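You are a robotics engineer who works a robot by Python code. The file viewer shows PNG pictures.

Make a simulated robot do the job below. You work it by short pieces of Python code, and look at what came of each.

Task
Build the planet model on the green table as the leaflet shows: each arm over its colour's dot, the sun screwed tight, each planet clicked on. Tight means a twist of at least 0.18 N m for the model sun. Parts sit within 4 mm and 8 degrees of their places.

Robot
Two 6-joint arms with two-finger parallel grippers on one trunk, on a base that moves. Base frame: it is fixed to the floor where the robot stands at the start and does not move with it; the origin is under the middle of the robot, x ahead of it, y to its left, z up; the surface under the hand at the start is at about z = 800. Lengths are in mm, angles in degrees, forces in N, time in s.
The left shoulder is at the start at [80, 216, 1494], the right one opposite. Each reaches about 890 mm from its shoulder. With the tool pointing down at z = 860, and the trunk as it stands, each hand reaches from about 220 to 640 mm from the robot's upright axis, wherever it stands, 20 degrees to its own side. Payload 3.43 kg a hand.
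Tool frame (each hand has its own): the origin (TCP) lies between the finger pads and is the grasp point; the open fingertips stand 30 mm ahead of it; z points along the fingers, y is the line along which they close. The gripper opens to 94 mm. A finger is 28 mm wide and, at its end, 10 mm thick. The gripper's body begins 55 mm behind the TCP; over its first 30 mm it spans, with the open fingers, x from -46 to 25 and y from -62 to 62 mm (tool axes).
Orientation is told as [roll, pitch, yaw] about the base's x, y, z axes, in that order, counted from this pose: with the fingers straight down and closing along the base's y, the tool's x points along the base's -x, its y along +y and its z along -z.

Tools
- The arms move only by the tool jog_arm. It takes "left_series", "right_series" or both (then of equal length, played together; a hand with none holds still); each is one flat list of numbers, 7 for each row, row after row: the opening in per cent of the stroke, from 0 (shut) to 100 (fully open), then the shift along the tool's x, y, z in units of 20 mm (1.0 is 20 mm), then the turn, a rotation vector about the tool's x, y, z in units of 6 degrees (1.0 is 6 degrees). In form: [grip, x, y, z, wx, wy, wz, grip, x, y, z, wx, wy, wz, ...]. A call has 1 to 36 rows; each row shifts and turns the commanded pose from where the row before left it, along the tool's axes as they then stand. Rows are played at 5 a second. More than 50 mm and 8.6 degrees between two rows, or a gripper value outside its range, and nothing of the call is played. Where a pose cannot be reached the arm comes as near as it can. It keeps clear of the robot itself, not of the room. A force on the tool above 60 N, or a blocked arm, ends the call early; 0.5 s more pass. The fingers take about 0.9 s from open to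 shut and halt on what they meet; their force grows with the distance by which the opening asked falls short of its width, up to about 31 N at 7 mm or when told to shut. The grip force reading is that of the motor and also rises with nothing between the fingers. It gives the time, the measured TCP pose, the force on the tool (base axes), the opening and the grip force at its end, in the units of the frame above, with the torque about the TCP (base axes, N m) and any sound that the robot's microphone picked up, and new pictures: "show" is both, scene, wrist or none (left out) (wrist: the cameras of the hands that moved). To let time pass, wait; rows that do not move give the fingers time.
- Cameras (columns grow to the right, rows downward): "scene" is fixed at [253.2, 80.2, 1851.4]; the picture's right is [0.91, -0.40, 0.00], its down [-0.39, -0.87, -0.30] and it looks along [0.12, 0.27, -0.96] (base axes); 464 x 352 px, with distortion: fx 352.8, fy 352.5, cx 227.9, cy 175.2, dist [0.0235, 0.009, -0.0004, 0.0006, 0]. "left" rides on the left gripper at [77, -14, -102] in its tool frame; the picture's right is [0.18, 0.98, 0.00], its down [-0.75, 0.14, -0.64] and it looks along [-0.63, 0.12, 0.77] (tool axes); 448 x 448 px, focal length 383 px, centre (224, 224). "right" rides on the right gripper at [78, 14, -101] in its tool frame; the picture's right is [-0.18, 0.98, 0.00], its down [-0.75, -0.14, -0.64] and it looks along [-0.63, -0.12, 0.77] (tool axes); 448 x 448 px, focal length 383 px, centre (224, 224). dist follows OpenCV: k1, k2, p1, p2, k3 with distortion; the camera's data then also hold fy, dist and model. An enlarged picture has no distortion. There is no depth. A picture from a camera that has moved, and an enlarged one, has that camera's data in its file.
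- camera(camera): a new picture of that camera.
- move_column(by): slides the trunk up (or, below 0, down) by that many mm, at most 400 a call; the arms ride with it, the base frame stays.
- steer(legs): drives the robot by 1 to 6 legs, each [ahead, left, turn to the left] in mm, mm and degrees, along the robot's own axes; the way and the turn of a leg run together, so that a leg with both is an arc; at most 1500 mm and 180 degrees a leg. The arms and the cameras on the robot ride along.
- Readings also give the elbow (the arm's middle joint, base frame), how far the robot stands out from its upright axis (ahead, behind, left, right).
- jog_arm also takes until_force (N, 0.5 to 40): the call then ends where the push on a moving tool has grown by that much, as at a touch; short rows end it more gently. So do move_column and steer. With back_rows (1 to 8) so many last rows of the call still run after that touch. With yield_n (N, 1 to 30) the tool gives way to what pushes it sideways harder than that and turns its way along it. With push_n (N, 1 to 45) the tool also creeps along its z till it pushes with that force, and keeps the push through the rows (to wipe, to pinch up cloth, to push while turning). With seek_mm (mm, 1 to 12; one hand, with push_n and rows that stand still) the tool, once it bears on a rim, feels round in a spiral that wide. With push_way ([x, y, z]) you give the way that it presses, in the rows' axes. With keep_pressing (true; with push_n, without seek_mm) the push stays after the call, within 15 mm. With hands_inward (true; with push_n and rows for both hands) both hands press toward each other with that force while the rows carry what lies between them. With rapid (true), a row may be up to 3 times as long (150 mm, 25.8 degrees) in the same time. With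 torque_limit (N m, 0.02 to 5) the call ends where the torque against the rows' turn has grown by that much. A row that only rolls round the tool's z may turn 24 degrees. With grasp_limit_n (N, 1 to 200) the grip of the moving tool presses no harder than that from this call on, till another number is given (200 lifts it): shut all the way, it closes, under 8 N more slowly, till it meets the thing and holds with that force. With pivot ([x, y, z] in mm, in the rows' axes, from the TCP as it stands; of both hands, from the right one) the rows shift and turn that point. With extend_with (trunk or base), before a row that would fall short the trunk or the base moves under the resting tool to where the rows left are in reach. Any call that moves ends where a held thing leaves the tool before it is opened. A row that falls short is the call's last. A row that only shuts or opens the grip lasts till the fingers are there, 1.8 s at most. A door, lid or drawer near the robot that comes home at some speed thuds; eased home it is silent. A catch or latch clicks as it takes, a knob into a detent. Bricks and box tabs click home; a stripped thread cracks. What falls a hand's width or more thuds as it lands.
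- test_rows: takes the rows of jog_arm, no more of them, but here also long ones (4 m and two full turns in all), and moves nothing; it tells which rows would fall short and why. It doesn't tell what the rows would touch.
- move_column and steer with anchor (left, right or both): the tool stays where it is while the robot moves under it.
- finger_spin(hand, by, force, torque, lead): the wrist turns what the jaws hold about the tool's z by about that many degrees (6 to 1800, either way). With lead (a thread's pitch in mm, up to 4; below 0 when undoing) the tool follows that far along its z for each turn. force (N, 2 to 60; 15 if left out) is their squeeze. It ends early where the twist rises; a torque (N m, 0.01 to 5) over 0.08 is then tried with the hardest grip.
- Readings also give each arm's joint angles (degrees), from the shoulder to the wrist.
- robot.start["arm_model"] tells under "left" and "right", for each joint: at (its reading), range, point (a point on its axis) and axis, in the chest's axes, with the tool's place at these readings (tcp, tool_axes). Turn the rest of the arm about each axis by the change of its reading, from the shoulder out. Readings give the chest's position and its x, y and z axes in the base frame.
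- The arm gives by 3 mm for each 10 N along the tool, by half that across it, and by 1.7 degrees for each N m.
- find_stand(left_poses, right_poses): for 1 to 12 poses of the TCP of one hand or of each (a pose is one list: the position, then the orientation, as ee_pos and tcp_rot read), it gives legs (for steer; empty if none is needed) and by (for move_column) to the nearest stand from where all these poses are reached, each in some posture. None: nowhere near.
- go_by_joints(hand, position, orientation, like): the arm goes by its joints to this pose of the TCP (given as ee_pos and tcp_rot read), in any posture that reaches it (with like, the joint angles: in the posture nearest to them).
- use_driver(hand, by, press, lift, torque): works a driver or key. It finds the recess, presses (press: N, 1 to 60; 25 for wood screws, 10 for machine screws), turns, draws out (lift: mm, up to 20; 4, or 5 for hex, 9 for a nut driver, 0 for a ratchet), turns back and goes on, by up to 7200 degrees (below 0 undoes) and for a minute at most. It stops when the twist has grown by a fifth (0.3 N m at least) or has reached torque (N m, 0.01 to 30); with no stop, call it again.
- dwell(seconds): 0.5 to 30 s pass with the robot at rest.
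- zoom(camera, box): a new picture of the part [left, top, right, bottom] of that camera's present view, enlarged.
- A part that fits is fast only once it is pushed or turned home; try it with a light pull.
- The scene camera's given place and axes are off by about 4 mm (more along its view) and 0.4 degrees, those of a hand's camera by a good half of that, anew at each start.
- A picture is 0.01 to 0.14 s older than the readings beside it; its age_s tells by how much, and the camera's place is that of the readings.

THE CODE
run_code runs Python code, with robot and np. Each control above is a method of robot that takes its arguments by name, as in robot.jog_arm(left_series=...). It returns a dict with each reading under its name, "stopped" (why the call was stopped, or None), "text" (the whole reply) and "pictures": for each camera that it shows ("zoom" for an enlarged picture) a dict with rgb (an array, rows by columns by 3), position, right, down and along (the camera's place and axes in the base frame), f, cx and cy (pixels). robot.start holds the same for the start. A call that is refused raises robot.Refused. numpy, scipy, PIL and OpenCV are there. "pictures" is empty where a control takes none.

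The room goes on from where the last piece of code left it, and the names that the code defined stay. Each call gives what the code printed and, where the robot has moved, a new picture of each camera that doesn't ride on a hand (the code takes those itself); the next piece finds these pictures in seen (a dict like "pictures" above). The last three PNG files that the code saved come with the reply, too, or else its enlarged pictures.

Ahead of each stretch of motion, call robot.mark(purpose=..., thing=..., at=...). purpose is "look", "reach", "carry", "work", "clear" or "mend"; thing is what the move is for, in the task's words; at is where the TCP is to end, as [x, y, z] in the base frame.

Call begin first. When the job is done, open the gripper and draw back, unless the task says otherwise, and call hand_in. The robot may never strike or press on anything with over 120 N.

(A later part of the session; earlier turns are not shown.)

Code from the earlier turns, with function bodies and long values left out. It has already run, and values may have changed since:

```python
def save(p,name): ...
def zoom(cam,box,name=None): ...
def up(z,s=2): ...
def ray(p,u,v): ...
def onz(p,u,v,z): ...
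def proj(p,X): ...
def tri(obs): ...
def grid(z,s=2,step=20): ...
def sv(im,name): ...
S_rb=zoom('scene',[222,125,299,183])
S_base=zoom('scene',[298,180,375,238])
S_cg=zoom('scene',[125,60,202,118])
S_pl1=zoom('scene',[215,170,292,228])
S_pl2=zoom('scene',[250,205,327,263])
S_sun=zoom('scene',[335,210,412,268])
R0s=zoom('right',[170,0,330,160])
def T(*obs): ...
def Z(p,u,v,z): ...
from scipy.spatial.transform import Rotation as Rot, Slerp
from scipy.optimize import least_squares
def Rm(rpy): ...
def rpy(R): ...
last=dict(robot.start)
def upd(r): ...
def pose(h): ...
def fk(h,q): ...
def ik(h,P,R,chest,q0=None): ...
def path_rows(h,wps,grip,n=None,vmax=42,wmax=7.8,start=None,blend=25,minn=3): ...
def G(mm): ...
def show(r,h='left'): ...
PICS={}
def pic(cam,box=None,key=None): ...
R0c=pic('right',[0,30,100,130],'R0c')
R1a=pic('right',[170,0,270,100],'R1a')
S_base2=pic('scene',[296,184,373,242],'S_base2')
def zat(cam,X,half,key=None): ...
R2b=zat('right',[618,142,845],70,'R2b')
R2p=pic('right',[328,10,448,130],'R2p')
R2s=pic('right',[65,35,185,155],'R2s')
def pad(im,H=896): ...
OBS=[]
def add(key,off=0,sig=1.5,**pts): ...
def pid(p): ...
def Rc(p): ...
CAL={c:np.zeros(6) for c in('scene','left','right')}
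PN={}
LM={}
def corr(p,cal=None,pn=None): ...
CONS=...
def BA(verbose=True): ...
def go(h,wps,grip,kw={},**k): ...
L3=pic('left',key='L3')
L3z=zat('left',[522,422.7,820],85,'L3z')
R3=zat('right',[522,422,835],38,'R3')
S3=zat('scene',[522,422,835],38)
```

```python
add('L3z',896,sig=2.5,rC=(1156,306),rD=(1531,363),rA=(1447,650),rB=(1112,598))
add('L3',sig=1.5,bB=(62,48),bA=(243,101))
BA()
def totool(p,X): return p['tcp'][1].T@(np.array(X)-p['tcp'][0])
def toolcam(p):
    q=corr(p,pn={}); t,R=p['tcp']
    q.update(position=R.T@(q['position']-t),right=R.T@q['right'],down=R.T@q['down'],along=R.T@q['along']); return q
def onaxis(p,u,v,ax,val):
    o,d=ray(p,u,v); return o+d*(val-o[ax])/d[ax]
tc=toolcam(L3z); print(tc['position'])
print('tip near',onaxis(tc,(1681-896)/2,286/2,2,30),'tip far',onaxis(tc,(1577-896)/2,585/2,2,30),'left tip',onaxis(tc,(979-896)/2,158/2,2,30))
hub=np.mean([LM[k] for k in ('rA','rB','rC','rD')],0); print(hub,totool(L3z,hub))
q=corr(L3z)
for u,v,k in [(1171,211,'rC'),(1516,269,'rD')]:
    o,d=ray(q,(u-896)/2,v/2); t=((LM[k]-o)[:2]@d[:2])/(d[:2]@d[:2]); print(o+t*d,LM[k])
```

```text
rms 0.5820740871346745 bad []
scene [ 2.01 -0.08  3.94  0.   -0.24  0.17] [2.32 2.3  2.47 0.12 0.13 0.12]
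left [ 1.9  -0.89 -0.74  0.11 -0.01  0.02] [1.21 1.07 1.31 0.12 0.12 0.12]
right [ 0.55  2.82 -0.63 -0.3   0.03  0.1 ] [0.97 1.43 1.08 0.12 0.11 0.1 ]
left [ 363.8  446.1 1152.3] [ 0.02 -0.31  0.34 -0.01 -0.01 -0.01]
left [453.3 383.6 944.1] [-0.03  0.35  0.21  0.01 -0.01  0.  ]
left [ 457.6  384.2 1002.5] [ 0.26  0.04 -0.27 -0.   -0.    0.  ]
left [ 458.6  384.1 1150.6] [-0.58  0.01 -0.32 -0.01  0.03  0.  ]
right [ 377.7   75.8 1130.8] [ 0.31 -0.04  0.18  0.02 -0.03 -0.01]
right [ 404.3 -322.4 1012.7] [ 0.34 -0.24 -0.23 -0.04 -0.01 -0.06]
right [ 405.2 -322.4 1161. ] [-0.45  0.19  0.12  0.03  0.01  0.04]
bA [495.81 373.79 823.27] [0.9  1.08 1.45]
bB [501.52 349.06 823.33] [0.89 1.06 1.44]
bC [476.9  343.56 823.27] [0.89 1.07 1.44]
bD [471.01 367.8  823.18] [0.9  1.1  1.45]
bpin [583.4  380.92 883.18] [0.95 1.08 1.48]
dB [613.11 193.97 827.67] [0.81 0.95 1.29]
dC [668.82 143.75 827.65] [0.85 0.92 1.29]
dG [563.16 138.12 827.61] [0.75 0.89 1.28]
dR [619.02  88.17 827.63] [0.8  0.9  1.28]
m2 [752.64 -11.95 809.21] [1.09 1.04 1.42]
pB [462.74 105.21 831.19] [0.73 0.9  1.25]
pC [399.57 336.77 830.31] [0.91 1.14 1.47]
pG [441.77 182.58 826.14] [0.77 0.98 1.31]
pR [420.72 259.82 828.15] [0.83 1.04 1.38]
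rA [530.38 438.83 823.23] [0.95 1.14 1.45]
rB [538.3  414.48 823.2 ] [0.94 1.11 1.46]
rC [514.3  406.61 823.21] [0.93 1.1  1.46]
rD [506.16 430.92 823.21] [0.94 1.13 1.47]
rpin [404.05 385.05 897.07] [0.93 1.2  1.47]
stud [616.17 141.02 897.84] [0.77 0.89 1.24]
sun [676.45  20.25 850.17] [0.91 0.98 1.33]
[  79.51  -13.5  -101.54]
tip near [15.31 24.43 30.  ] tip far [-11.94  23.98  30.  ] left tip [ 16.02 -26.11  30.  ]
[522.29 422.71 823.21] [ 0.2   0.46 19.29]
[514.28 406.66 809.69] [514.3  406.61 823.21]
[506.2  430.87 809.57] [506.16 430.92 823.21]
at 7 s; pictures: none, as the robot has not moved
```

```python
r=robot.jog_arm(left_series=[0,0,0,0,0,0,0]); show(r)
L4z=zat('left',[522,422.7,820],85,'L4z')
sv(up(L4z),'a.png')
ls=path_rows('left',[([523,421,912],[0,0,18.1]),([575,270,945],[0,0,60]),([616.1,141,942],[0,0,93.1])],0)
print(len(ls)//7,robot.test_rows(left_series=ls)['text'])
```

```text
t 7.9 stopped None | [521.9, 421.3, 842.2] [-0.2, 0.0, 18.5] F [-1.1, 0.7, 1.0] T [-0.01, 0.0, 0.03] w 25.6 30.8 chest z 1344.0 q [25.1, 21.8, 0.0, 79.5, 0.2, -101.2, -6.8]
   extra {'left_mean force': [0.04, 0.12, -0.23], 'right_mean force': [-0.01, 0.03, 0.1], "left joints allow a turn about the tool's z of": [160.0, -170.0]}
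14 left hand would fall short: row 7, 8 (row 7: joint 5 at its end (1 is at the shoulder); short by 29.0 mm and 8.0 degrees; another posture of the arm reaches the last pose; with extend_with the robot looks for a place from which the rows are in reach)
at 8 s; pictures: scene, a.png
```

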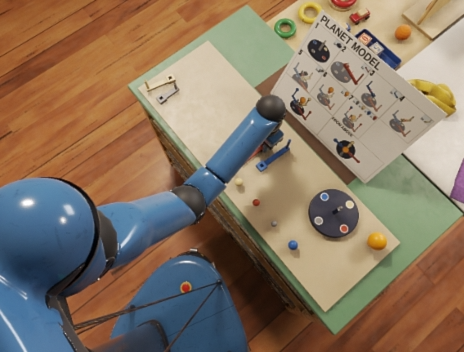

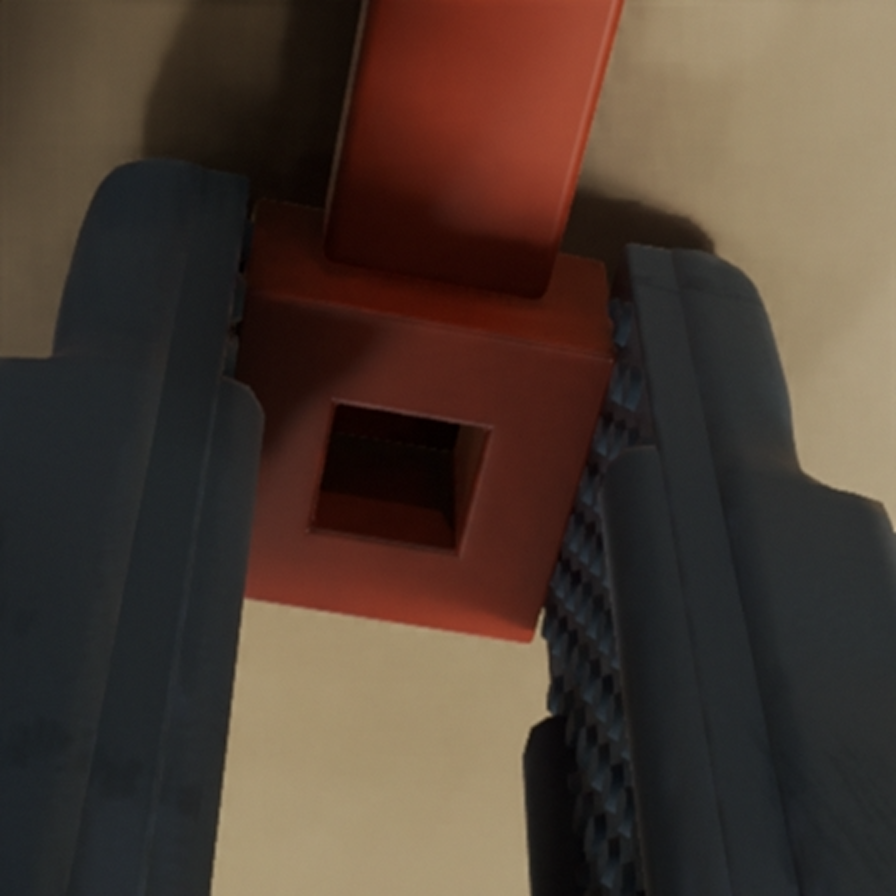

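```python
wps=[([522.5,421.5,908],[0,0,18.1]),([592,260,930],[0,0,60]),([616.1,141,944],[0,0,93.1])]
ls=path_rows('left',wps,0); t=robot.test_rows(left_series=ls)['text']; print(t)
if t.startswith('every'):
    robot.mark(purpose='carry',thing='red arm',at=[616.1,141,861])
    go('left',wps,0)
    L5=pic('left',key='L5'); L5z=pic('left',[130,60,310,240],'L5z')
    R5=zat('right',[616,141,900],38,'R5'); R5w=zat('right',[616,110,880],100,'R5w')
    sv(np.hstack([up(L5),up(L5z)]),'a.png'); sv(np.hstack([up(R5w),up(R5)]),'b.png')
```

```text
every row is in reach
t 11.2 stopped None | [615.7, 140.2, 944.4] [0.1, -0.3, 92.8] F [0.6, -0.3, -0.4] T [-0.01, -0.03, 0.0] w 25.6 30.7 chest z 1344.0 q [-8.1, 33.8, 0.0, 78.3, -0.3, -112.2, 100.8]
   extra {"left joints allow a turn about the tool's z of": [270.0, -70.0]}
at 11 s; pictures: scene, a.png, b.png
```

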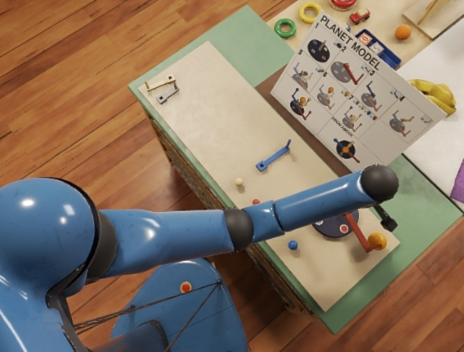

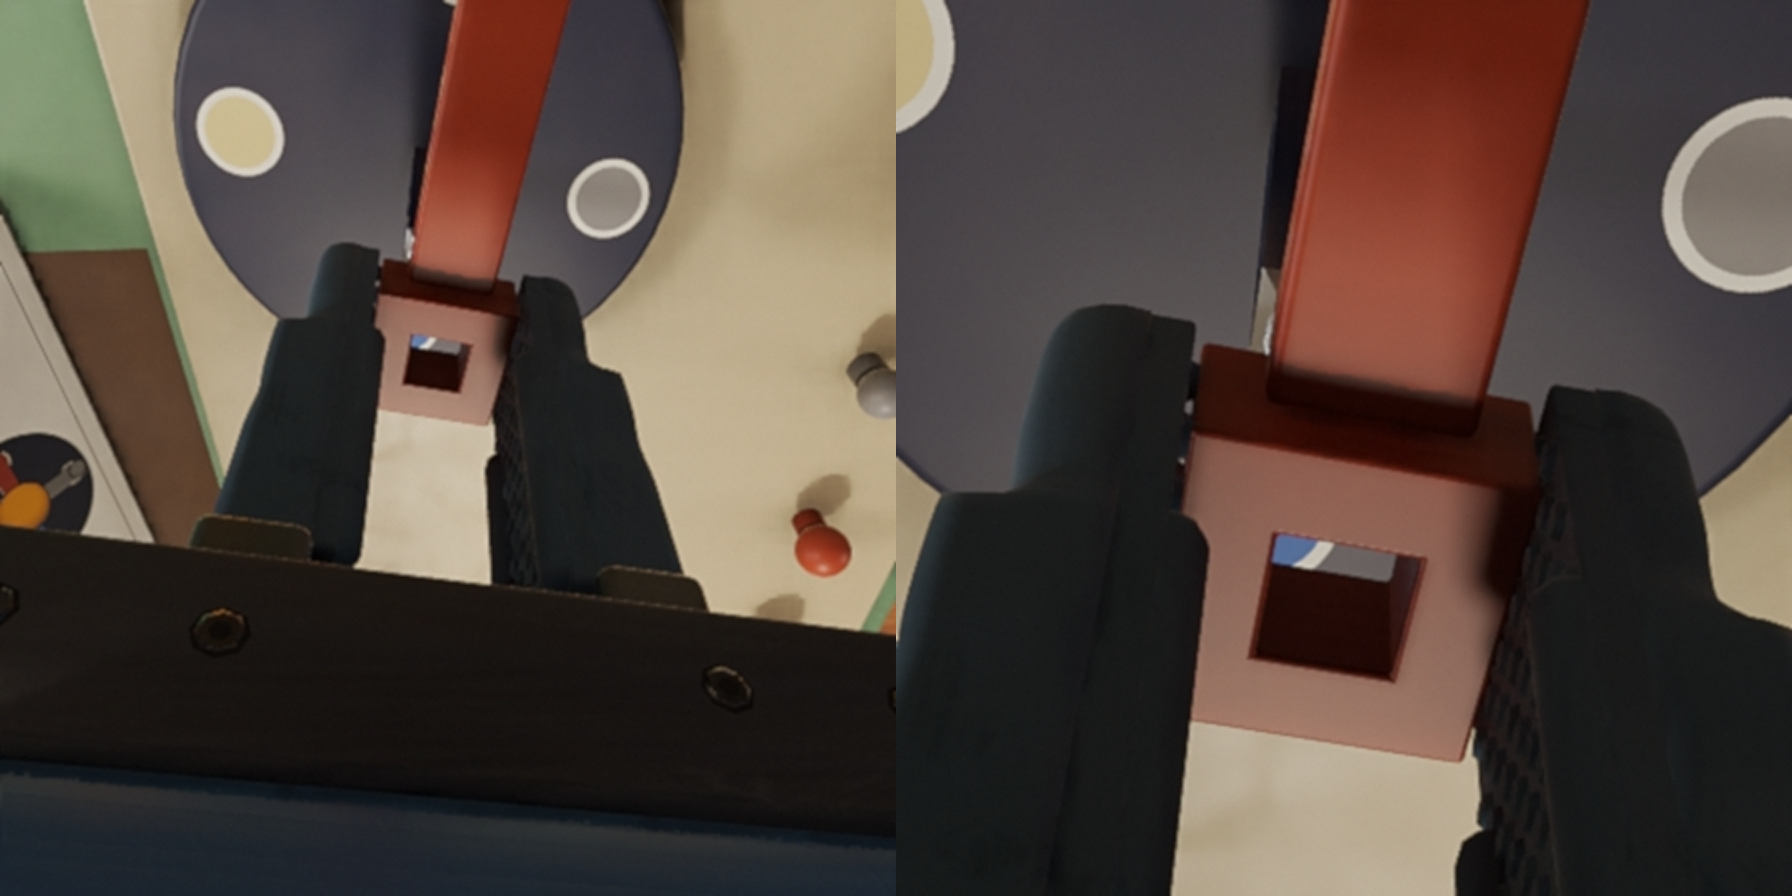

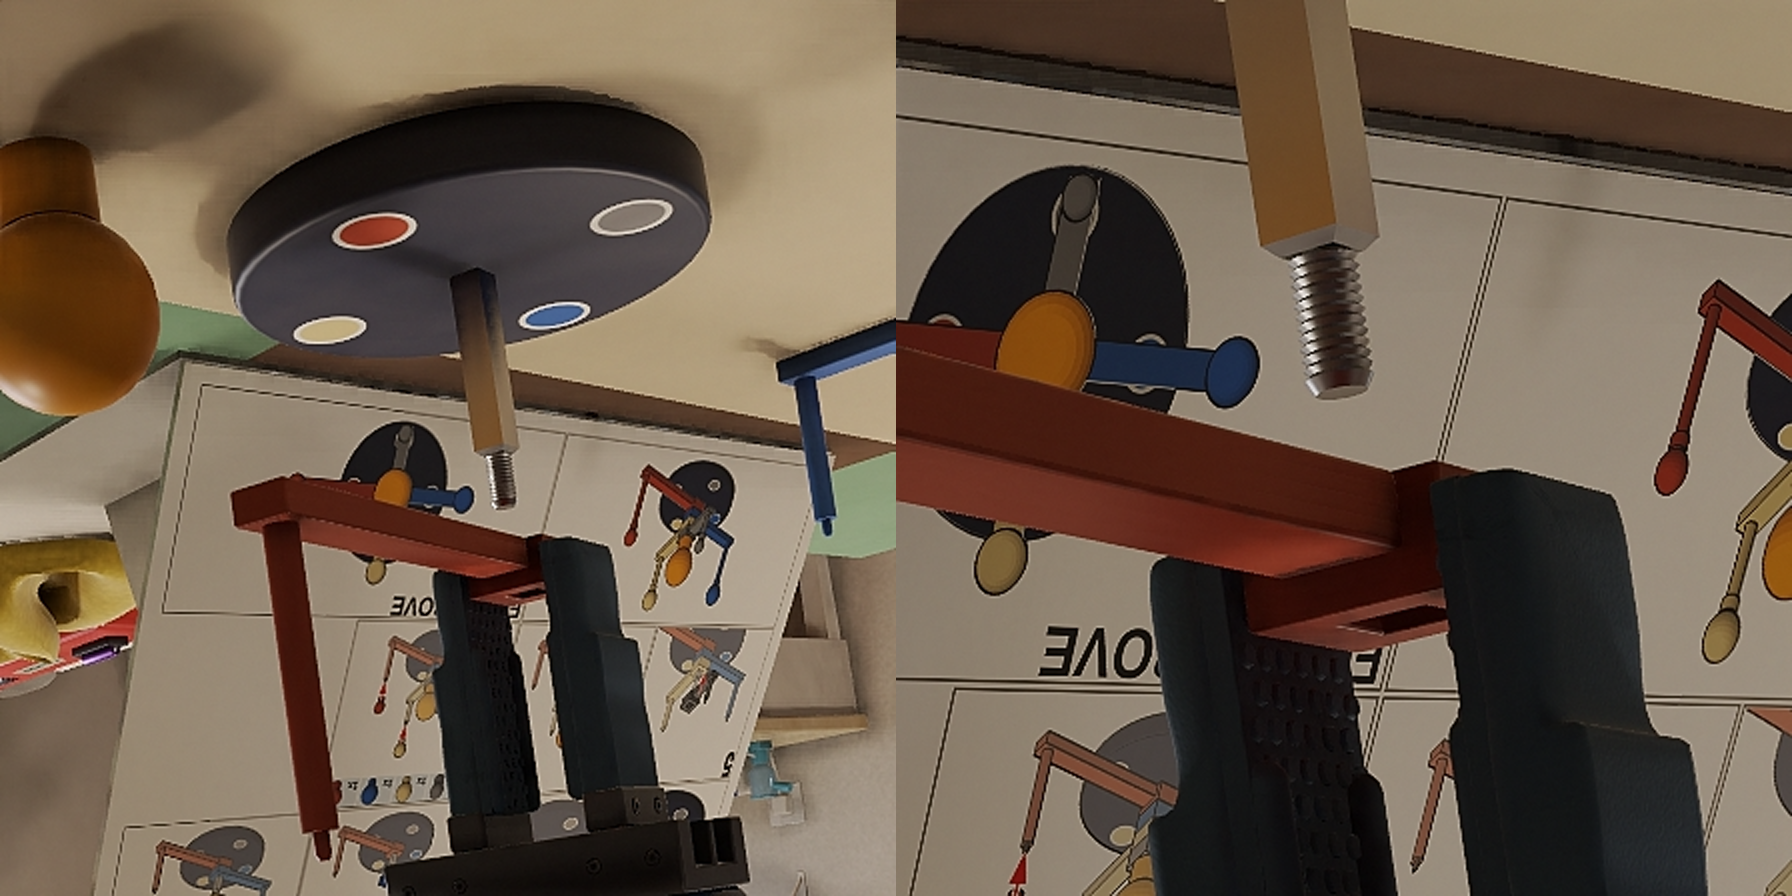

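```python
q=corr(L5)
print('pred',2*proj(q,[LM['dC'],LM['dG'],LM['pR'],LM['pG']]))
print(onz(q,120,65.5,827.6),LM['dC'],onz(q,304,99,827.6),LM['dG'])
print(R5['position'],R2b['position'],last['right_ee_pos'],last['right_tcp_rot'],last['robot x, y, heading'],last['chest position'],last['chest axes'])
print('stud pred',2*proj(corr(R5),LM['stud'])+[896,0])
def pnp_sq(p,pts,side,x0=None):
    """fit a square (corners in order, None for hidden) in the frame of camera p; returns centre, R"""
    pass
tc=toolcam(L5z)
for z in (19.3,):
    P=np.array([onaxis(tc,(u-896)/2,v/2,2,z) for u,v in [(1272,532),(1428,556),(1396,683),(1248,659)]]); print(P,P.mean(0))
    P=np.array([onaxis(tc,(u-896)/2,v/2,2,z) for u,v in [(1193,431),(1538,486),(1463,762)]]); print(P)
tc=toolcam(L3z)
P=np.array([onaxis(tc,(u-896)/2,v/2,2,19.3) for u,v in [(1246,408),(1408,434),(1375,564),(1224,540)]]); print(P,P.mean(0))
t,R=pose('left'); print(2*proj(corr(R5),t+R@[0,0,19.3])+[896,0])
for h in ('left','right'):
    p,Rr,_=fk(h,last[h+'_joint angles']); print(p+np.array(last['chest position']),last[h+'_ee_pos'],rpy(Rr))
```

```text
pred [[246.96 139.3 ]
 [613.38 205.32]
 [826.7  554.8 ]
 [889.04 398.34]]
[670.84 141.95 827.6 ] [668.82 143.75 827.65] [565.48 136.42 827.6 ] [563.16 138.12 827.61]
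[ 404.6 -322.5 1012.2] [ 404.3 -322.4 1012.7] [470.5, -211.1, 999.0] [0.1, -47.7, 66.8] [-3.3, 1.6, 0.2] [-0.4, 0.5, 1344.0] [[1.0, 0.0, -0.0002], [0.0, 1.0, 0.0], [0.0002, 0.0, 1.0]]
stud pred [1332.75  385.08]
[[ 5.74 -4.71 19.3 ]
 [ 5.82  6.92 19.3 ]
 [-5.93  6.83 19.3 ]
 [-5.79 -4.8  19.3 ]] [-0.04  1.06 19.3 ]
[[ 12.86 -11.42  19.3 ]
 [ 13.02  13.48  19.3 ]
 [-12.6   13.62  19.3 ]]
[[ 6.08 -5.56 19.3 ]
 [ 6.04  5.92 19.3 ]
 [-5.33  5.84 19.3 ]
 [-5.2  -5.4  19.3 ]] [ 0.4  0.2 19.3]
[1368.07  619.9 ]
[614.39 140.91 943.97] [615.7, 140.2, 944.4] [ 0.03 -0.3  92.81]
[ 469.2  -210.52 1000.71] [470.5, -211.1, 999.0] [  0.09 -47.74  66.95]
at 11 s; pictures: none, as the robot has not moved
```

```python
import inspect
add('L5',sig=1,dC=(240.5,131.5),dG=(608.5,198.5),pR=(823,551))
add('R5w',dR=(374,231),dG=(631,218),dB=(555,315),dC=(330,330))
add('R5',896,sig=2,stud=(1340,392),h1=(1410,617),h1C=(1248,631))
add('L5z',896,sig=2,h1=(1335.5,609),h1C=(1193,431),h1D=(1538,486),h1A=(1463,762))
add('R5w',h1=(527,593))
t,R=pose('left')
for n,o in dict(h1=[0,1],h1C=[13,-12],h1D=[13,14],h1A=[-13,14]).items(): LM[n]=t+R@(o+[19.3])
CONS.append(lambda L:[(L['h1'][2]-L[k][2])/0.15 for k in('h1C','h1D','h1A')]+[(np.linalg.norm(L['h1D']-L['h1A'])-25.4)/0.2])
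def BA(verbose=True,only=None):
    names=sorted({o[1] for o in OBS}); pids=sorted({pid(PICS[o[0]]) for o in OBS if PICS[o[0]]['cam']!='scene'})
    for n in names:
        if n not in LM:
            ob=[(corr(PICS[o[0]]),o[2],o[3]) for o in OBS if o[1]==n]
            LM[n]=tri(ob)[0] if len(ob)>1 else onz(*ob[0],820)
    cams=['scene','left','right']
    x0=np.r_[np.concatenate([CAL[c] for c in cams]),np.concatenate([PN.get(i,np.zeros(6)) for i in pids]),np.concatenate([LM[n] for n in names])]
    keys=sorted({o[0] for o in OBS}); OB=[o for k in keys for o in OBS if o[0]==k]
    per={k:([o[1] for o in OB if o[0]==k],np.array([o[2:] for o in OB if o[0]==k])) for k in keys}
    def un(x):
        cal={c:x[6*i:6*i+6] for i,c in enumerate(cams)}; pn={p:x[18+6*i:24+6*i] for i,p in enumerate(pids)}; o=18+6*len(pids)
        return cal,pn,{n:x[o+3*i:o+3*i+3] for i,n in enumerate(names)}
    def f(x):
        cal,pn,L=un(x); r=[]
        for k in keys:
            ns,a=per[k]; r+=list(((proj(corr(PICS[k],cal,pn),[L[n] for n in ns])-a[:,:2])/a[:,2:]).ravel())
        r+=list(cal['scene']/[3,3,5,.3,.3,.3])
        for c in cams[1:]: r+=list(cal[c]/[1.5,1.5,2.5,.18,.18,.18])
        for p in pids: r+=list(pn[p]/[.7,.7,.7,.08,.08,.08])
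        for c in CONS: r+=c(L)
        return np.array(r)
    s=least_squares(f,x0,loss='soft_l1',f_scale=2,max_nfev=25); cal,pn,L=un(s.x); CAL.update(cal); PN.update(pn); LM.update(L)
    C=np.linalg.pinv(s.jac.T@s.jac); sd=un(np.sqrt(np.diag(C)))
    r=s.fun[:2*len(OB)].reshape(-1,2)
    print('rms',np.sqrt((r**2).mean()),'bad',[(o[0],o[1],np.round(e,1).tolist()) for o,e in zip(OB,r) if np.abs(e).max()>2.5])
    for c in cams: print(c,cal[c],sd[0][c])
    if only is None:
        for p in pids: print(p[0],np.array(p[1:]),pn[p])
    for n in (names if only is None else only): print(n,L[n],sd[2][n])
BA()
print('offset',LM['stud']-LM['h1'])
def ang(a,b): d=LM[b]-LM[a]; return np.degrees(np.arctan2(d[1],d[0]))
print(ang('h1D','h1C'),ang('h1D','h1A'),ang('dG','dC'),ang('dR','dB'))
q=corr(R5)
for u,v in [(1260,249),(1337,224),(1379,236)]: print(onz(q,(u-896)/2,v/2,LM['stud'][2]-16.5)-LM['stud'])
```

```text
rms 0.5949878544230028 bad [('R5', 'h1', [-2.6, -0.1])]
scene [ 2.18 -0.35  2.77  0.02 -0.22  0.21] [2.29 2.3  2.35 0.12 0.13 0.1 ]
left [ 1.72 -0.26  0.    0.06  0.06  0.04] [0.83 0.92 1.23 0.12 0.12 0.12]
right [ 0.42  3.14 -0.75 -0.27 -0.05  0.06] [0.96 1.36 1.15 0.11 0.1  0.09]
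left [ 363.8  446.1 1152.3] [-0.28 -0.28  0.5  -0.01 -0.   -0.02]
left [453.3 383.6 944.1] [-0.02  0.3   0.14  0.01 -0.01  0.  ]
left [ 457.6  384.2 1002.5] [ 0.37 -0.03 -0.52 -0.   -0.    0.  ]
left [ 458.6  384.1 1150.6] [-0.53 -0.23 -0.41 -0.02  0.03  0.  ]
left [ 632.8   62.7 1045. ] [-0.55  0.29  0.24  0.01  0.02  0.01]
right [ 377.7   75.8 1130.8] [ 0.81  0.29  0.36  0.05 -0.05 -0.01]
right [ 404.3 -322.4 1012.7] [ 0.33 -0.34 -0.16 -0.04 -0.01 -0.05]
right [ 404.6 -322.5 1012.2] [ 0.35 -0.16 -0.42 -0.04 -0.01 -0.04]
right [ 405.2 -322.4 1161. ] [-0.55  0.17  0.3   0.05  0.    0.05]
bA [496.83 374.24 822.88] [0.64 0.75 1.39]
bB [502.54 349.49 822.94] [0.63 0.75 1.38]
bC [477.88 343.99 822.89] [0.64 0.76 1.38]
bD [471.99 368.25 822.8 ] [0.65 0.78 1.39]
bpin [584.51 381.36 882.87] [0.66 0.71 1.42]
dB [614.05 193.99 827.45] [0.59 0.68 1.24]
dC [669.8  143.65 827.45] [0.62 0.62 1.23]
dG [564.08 138.09 827.39] [0.6  0.64 1.22]
dR [619.94  88.02 827.43] [0.63 0.66 1.22]
h1 [613.64 142.18 924.52] [0.62 0.74 1.24]
h1A [600.45 153.99 924.58] [0.63 0.76 1.24]
h1C [626.96 129.66 924.51] [0.62 0.72 1.24]
h1D [601.85 128.47 924.47] [0.64 0.74 1.25]
m2 [753.64 -12.32 809.11] [0.94 0.82 1.37]
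pB [463.43 105.16 831.01] [0.65 0.73 1.21]
pC [400.43 337.24 829.84] [0.75 0.89 1.42]
pG [442.53 182.73 825.84] [0.66 0.79 1.26]
pR [421.54 260.16 827.76] [0.69 0.78 1.31]
rA [531.48 439.38 822.84] [0.66 0.77 1.4 ]
rB [539.4 415.  822.8] [0.65 0.74 1.4 ]
rC [515.38 407.12 822.81] [0.64 0.75 1.4 ]
rD [507.23 431.45 822.81] [0.65 0.78 1.41]
rpin [404.91 385.57 896.79] [0.73 0.93 1.44]
stud [617.07 140.96 897.83] [0.58 0.62 1.2 ]
sun [677.34  19.98 850.11] [0.78 0.77 1.29]
offset [  3.43  -1.22 -26.69]
2.6978807895611423 93.12295237012447 3.0104574011393748 93.18286505145706
[  4.34  -6.43 -16.5 ]
[ -5.97  -7.47 -16.5 ]
[ -6.77   1.68 -16.5 ]
at 11 s; pictures: none, as the robot has not moved
```

```python
p,R=pose('left'); o=[0,0,93.1]
go('left',[(p+[3.5,-0.9,-8],o),(p+[3.5,-0.9,-26],o)],0,kw=dict(until_force=4),vmax=8,blend=3)
L6z=pic('left',[130,60,310,240],'L6z'); L6=pic('left',key='L6'); R6=zat('right',[616,141,890],38,'R6')
sv(np.hstack([up(L6z),up(R6)]),'a.png')
```

```text
t 12.9 stopped None | [618.7, 142.5, 917.6] [0.0, 0.3, 93.4] F [-0.5, 1.0, -0.5] T [-0.02, 0.04, 0.01] w 25.6 31.0 chest z 1344.0 q [-7.7, 33.3, 0.0, 74.5, 0.3, -107.7, 101.1]
   extra {"left joints allow a turn about the tool's z of": [270.0, -70.0]}
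at 13 s; pictures: scene, a.png
```

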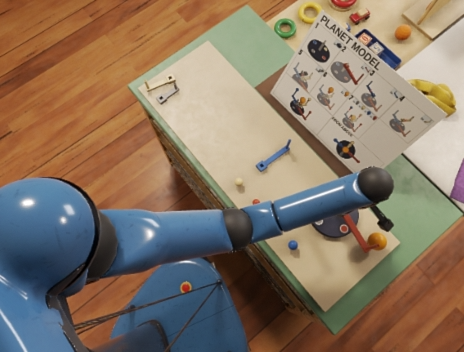

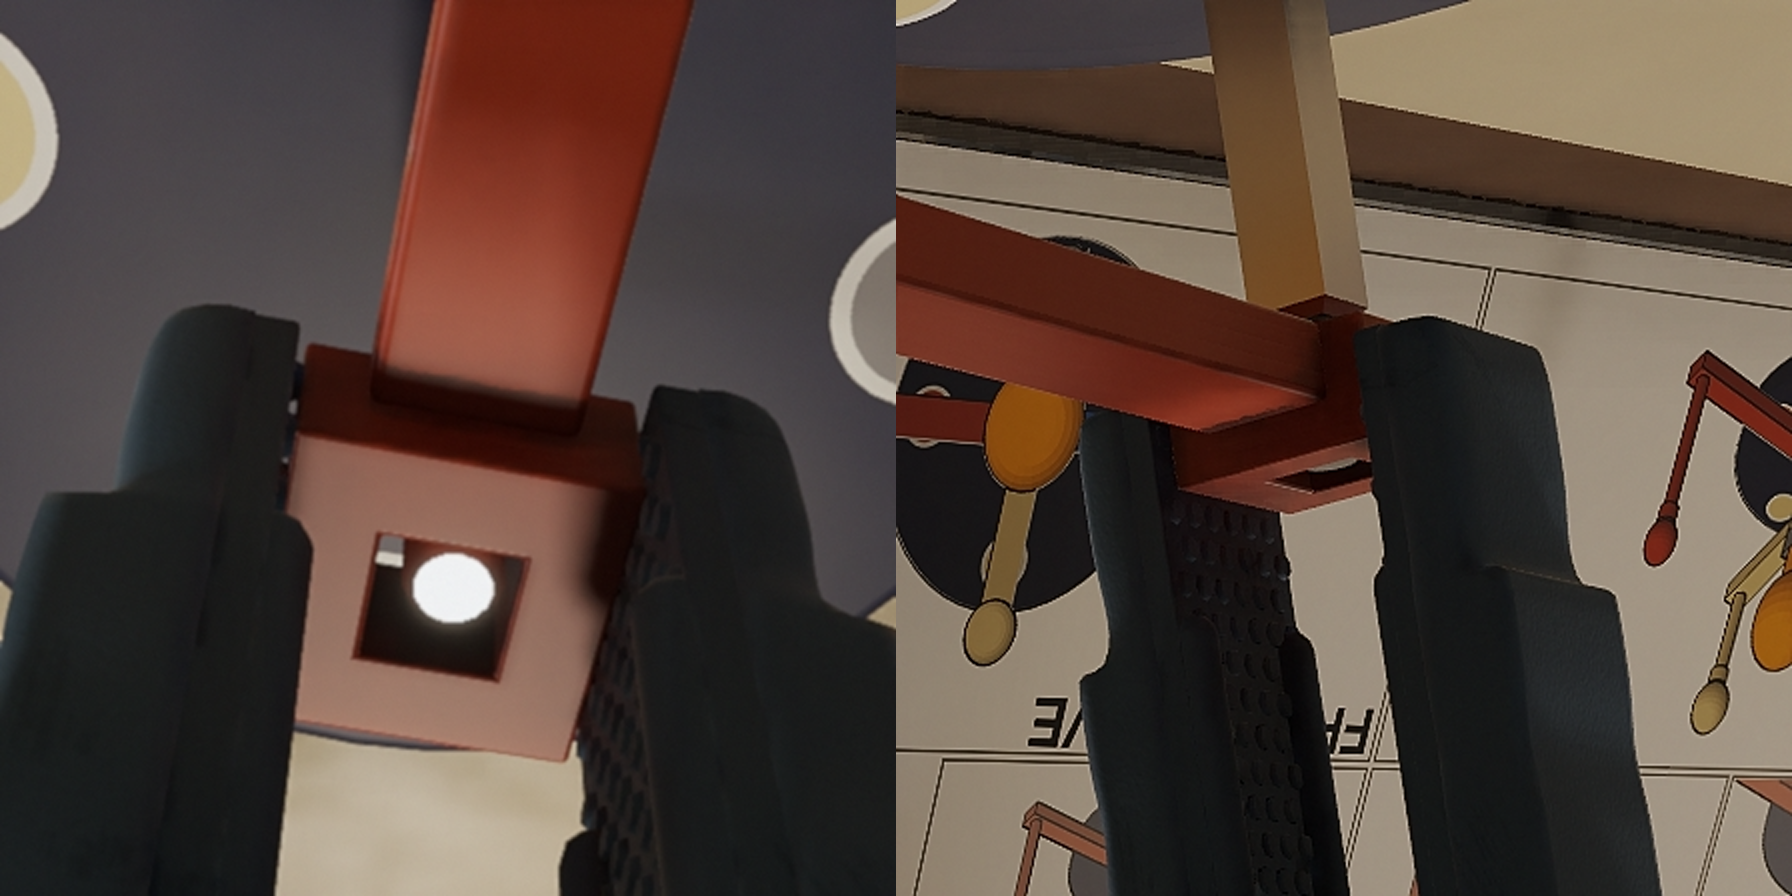

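```python
p,R=pose('left'); o=None
go('left',[(p+[-0.75,-1.5,-1],o),(p+[-0.75,-1.5,-17],o)],0,kw=dict(until_force=5),vmax=4,blend=0.5)
L7z=pic('left',[130,60,310,240],'L7z'); R7=zat('right',[616,141,890],38,'R7')
sv(np.hstack([up(L7z),up(R7)]),'a.png')
```

```text
t 14.7 stopped None | [618.3, 140.4, 901.6] [-0.1, 0.2, 93.4] F [-0.4, 2.8, -0.1] T [0.09, -0.04, 0.03] w 25.6 31.0 chest z 1344.0 q [-8.0, 32.7, 0.0, 72.5, 0.1, -105.0, 101.4]
   extra {"left joints allow a turn about the tool's z of": [270.0, -70.0]}
at 15 s; pictures: scene, a.png
```

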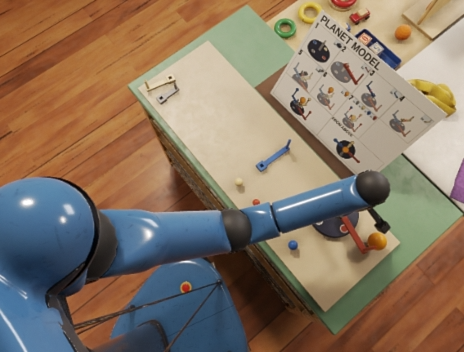

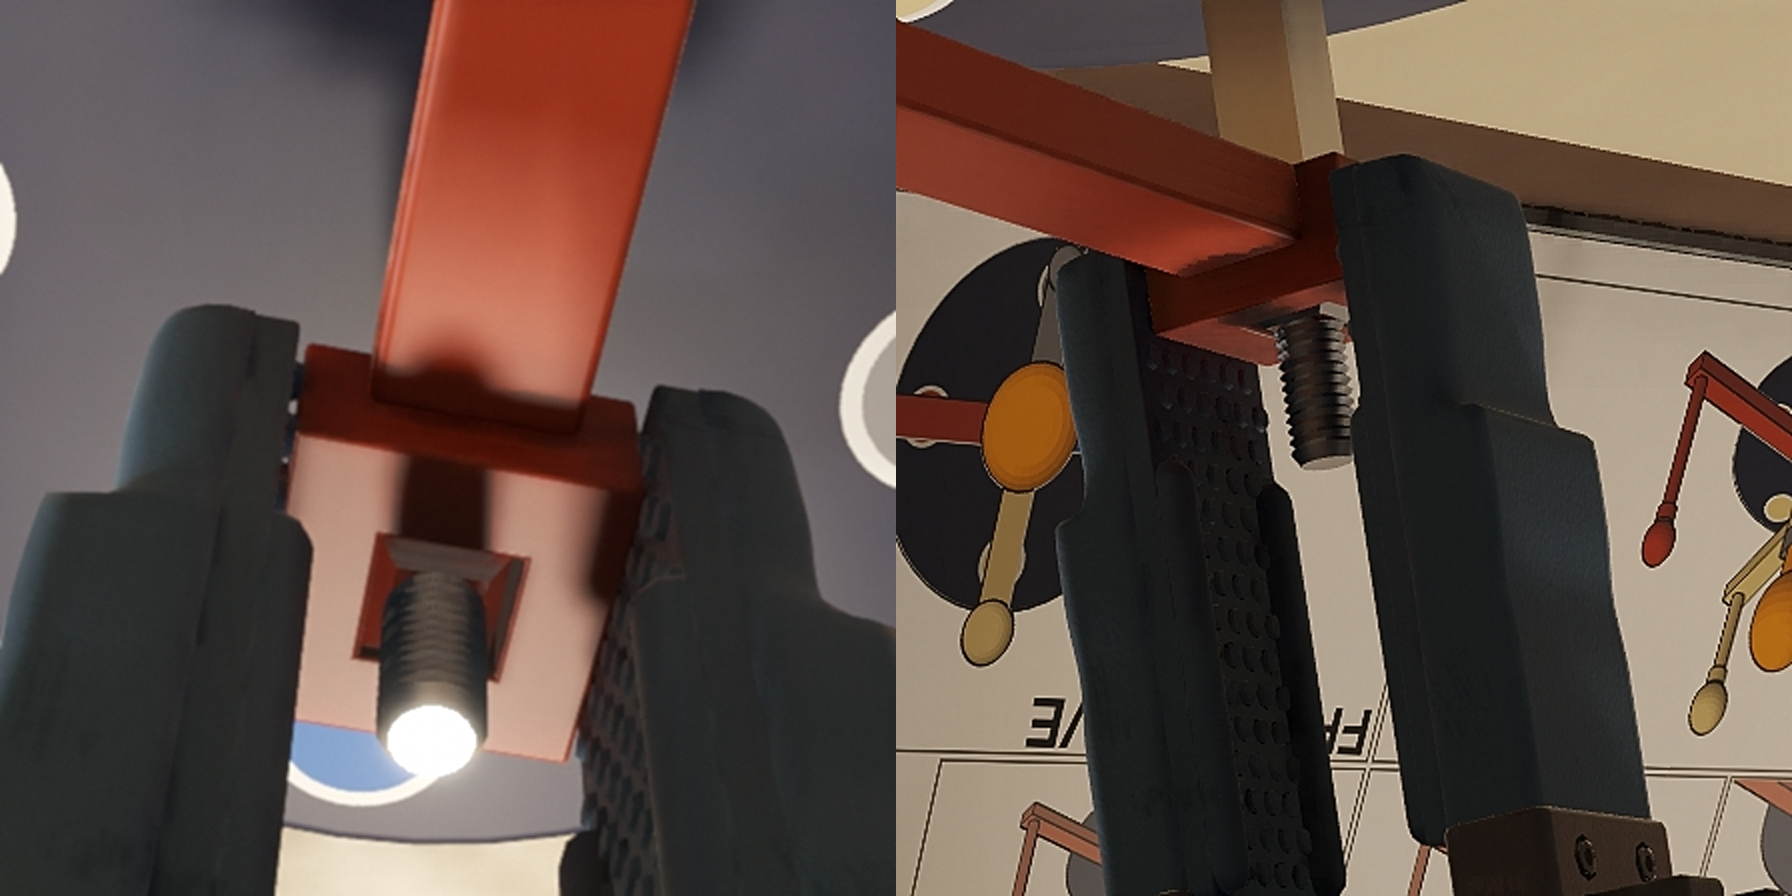

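```python
p,R=pose('left'); o=None
go('left',[(p+[0,0.5,-5],o),(p+[0,0.6,-43],o)],0,kw=dict(until_force=6),vmax=6,blend=1)
L8z=pic('left',key='L8'); R8=zat('right',[616,141,850],50,'R8')
sv(np.hstack([up(L8z),up(R8)]),'a.png')
```

```text
t 17.2 stopped None | [617.8, 140.5, 858.9] [-0.2, 0.2, 93.3] F [-1.0, 0.3, 3.8] T [0.08, -0.01, 0.02] w 25.6 30.5 chest z 1344.5 q [-7.9, 32.1, 0.0, 66.0, 0.2, -97.9, 101.3]
   extra {"left joints allow a turn about the tool's z of": [270.0, -70.0]}
at 17 s; pictures: scene, a.png
```

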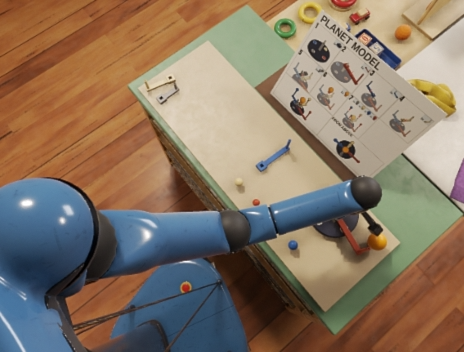

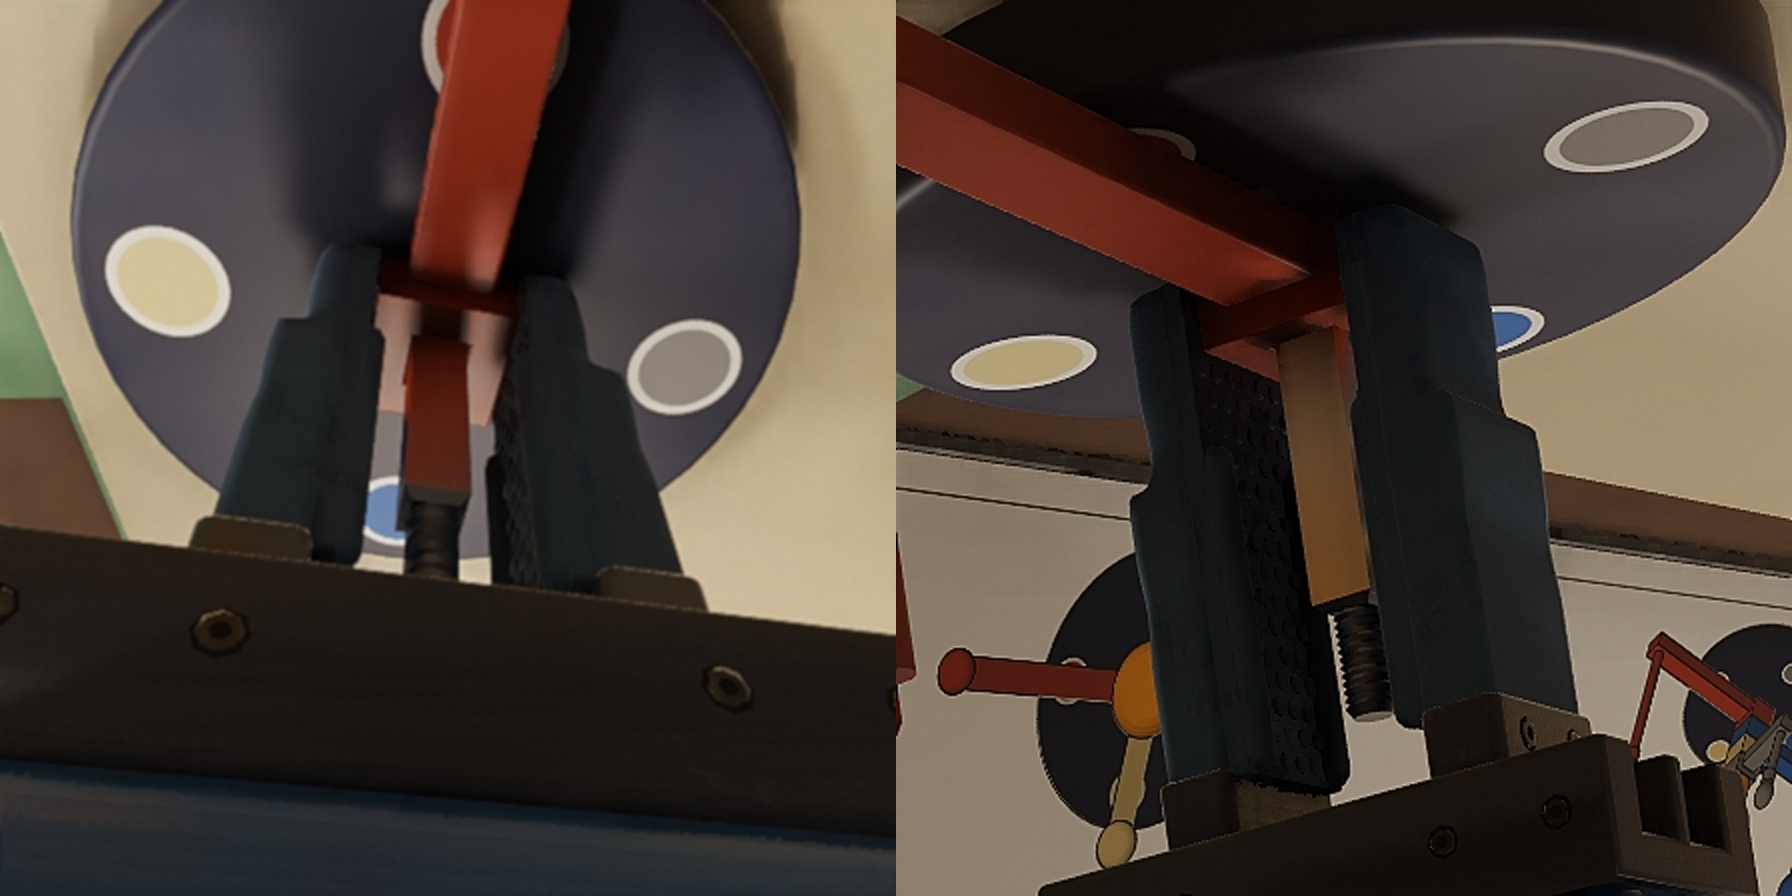

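```python
add('L8',sig=1,dC=(167.5,281.5),dG=(684.5,367.5))
robot.mark(purpose='clear',thing='red arm',at=[617,141,935])
r=robot.jog_arm(left_series=[G(46),0,0,0,0,0,0]); show(r)
p,R=pose('left')
hb=np.mean([LM[k] for k in('bA','bB','bC','bD')],0); print(hb,ang('bC','bB'),ang('bD','bA'),ang('bC','bD'))
wps=[([p[0],p[1],945],None),([560,250,915],[0,0,55]),([hb[0],hb[1],888],[0,0,13.1]),([hb[0],hb[1],842],[0,0,13.1])]
ls=path_rows('left',wps,G(46),blend=20); t=robot.test_rows(left_series=ls)['text']; print(t)
if t.startswith('every'):
    robot.mark(purpose='reach',thing='blue arm',at=[hb[0],hb[1],842])
    go('left',wps,G(46),blend=20)
    L9=pic('left',key='L9'); L9z=pic('left',[130,60,310,240],'L9z'); R9=zat('right',[616,110,860],100,'R9')
    sv(np.hstack([up(L9),up(L9z)]),'a.png'); sv(up(R9),'b.png')
```

```text
t 18.1 stopped None | [618.3, 140.4, 858.4] [0.0, 0.1, 93.3] F [-0.5, -0.3, 0.1] T [-0.03, 0.0, -0.02] w 46.6 0.0 chest z 1344.4 q [-7.9, 32.1, 0.0, 66.0, 0.2, -98.0, 101.3]
   extra {'left_mean force': [-0.02, 0.19, 0.11], 'right_mean force': [-0.26, -0.25, -0.22], "left joints allow a turn about the tool's z of": [270.0, -70.0]}
[487.31 358.99 822.88] 12.576086949117121 13.556868646216277 103.64107879724675
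every row is in reach
t 22.0 stopped None | [487.6, 358.1, 840.1] [-0.3, -0.2, 13.1] F [0.2, 0.9, 0.2] T [0.01, 0.01, 0.02] w 46.6 0.1 chest z 1344.4 q [19.3, 12.6, 0.0, 92.5, 0.3, -104.9, -6.1]
   extra {"left joints allow a turn about the tool's z of": [160.0, -170.0]}
at 22 s; pictures: scene, a.png, b.png
```

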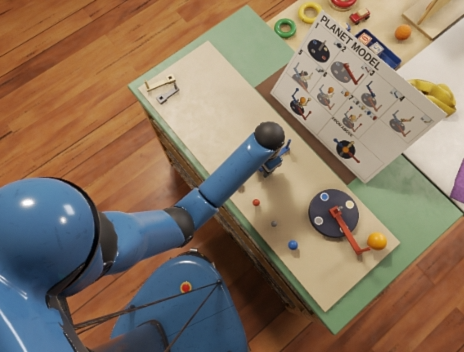

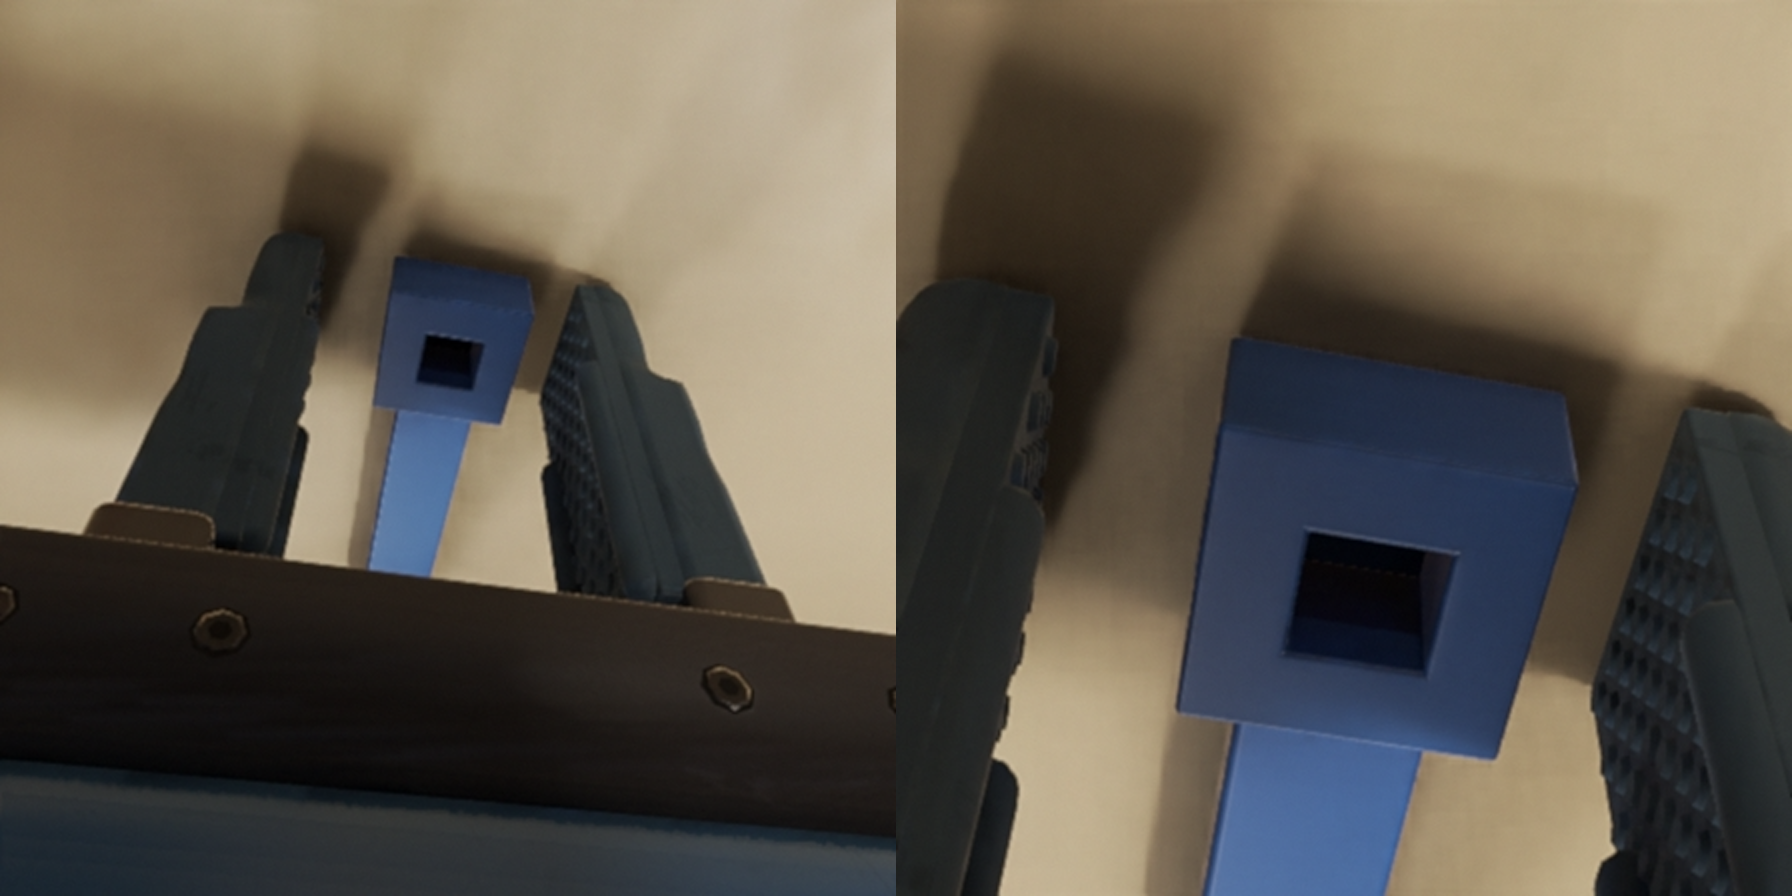

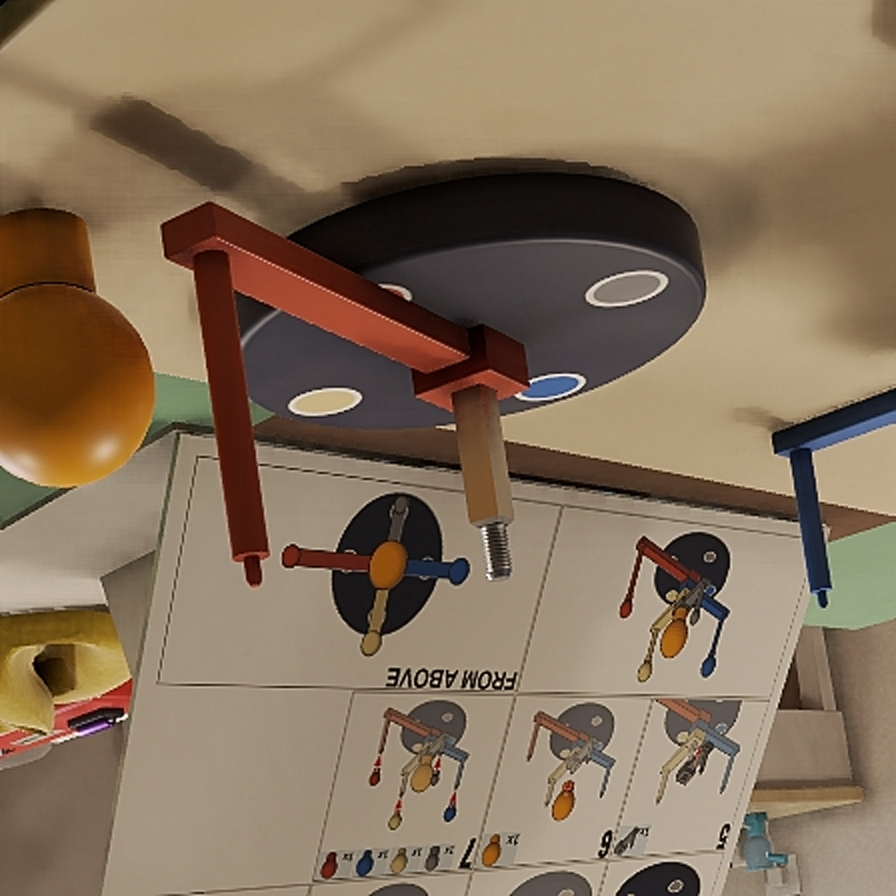

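```python
add('L9z',896,sig=2,bC=(1221,425),bD=(1579,483),bA=(1497,759),bB=(1176,711))
r=robot.jog_arm(left_series=[0,0,0,0,0,0,0]); show(r)
p,R=pose('left')
wps=[([p[0],p[1],880],None),([608,190,944],[0,0,82]),([618,140.5,938],[0,0,93.2])]
ls=path_rows('left',wps,0,blend=20); t=robot.test_rows(left_series=ls)['text']; print(t)
def hubpics(k):
    a=pic('left',key='L%s'%k); b=pic('left',[130,60,310,240],'L%sz'%k); c=zat('right',[616,141,900],38,'R%s'%k)
    sv(np.hstack([up(a),up(b)]),'a.png'); sv(up(c),'b.png')
if t.startswith('every') and 24<r['left_gripper_width']<27:
    robot.mark(purpose='carry',thing='blue arm',at=[618,140.5,873])
    go('left',wps,0,blend=20); hubpics(10)
```

```text
t 22.9 stopped None | [488.0, 358.2, 840.2] [-0.3, -0.2, 13.1] F [0.1, 0.6, 1.9] T [0.04, 0.0, 0.01] w 25.3 30.6 chest z 1344.4 q [19.3, 12.7, 0.0, 92.4, 0.2, -104.9, -6.1]
   extra {'left_mean force': [0.0, 0.08, 0.84], 'right_mean force': [-0.38, 0.13, 0.01], "left joints allow a turn about the tool's z of": [160.0, -170.0]}
every row is in reach
t 26.1 stopped None | [617.9, 139.6, 936.8] [-0.1, 0.0, 93.2] F [0.3, -0.8, -0.4] T [0.03, -0.01, 0.0] w 25.3 31.0 chest z 1344.4 q [-8.0, 33.9, 0.0, 76.9, -0.1, -110.7, 101.2]
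   extra {"left joints allow a turn about the tool's z of": [270.0, -70.0]}
at 26 s; pictures: scene, a.png, b.png
```

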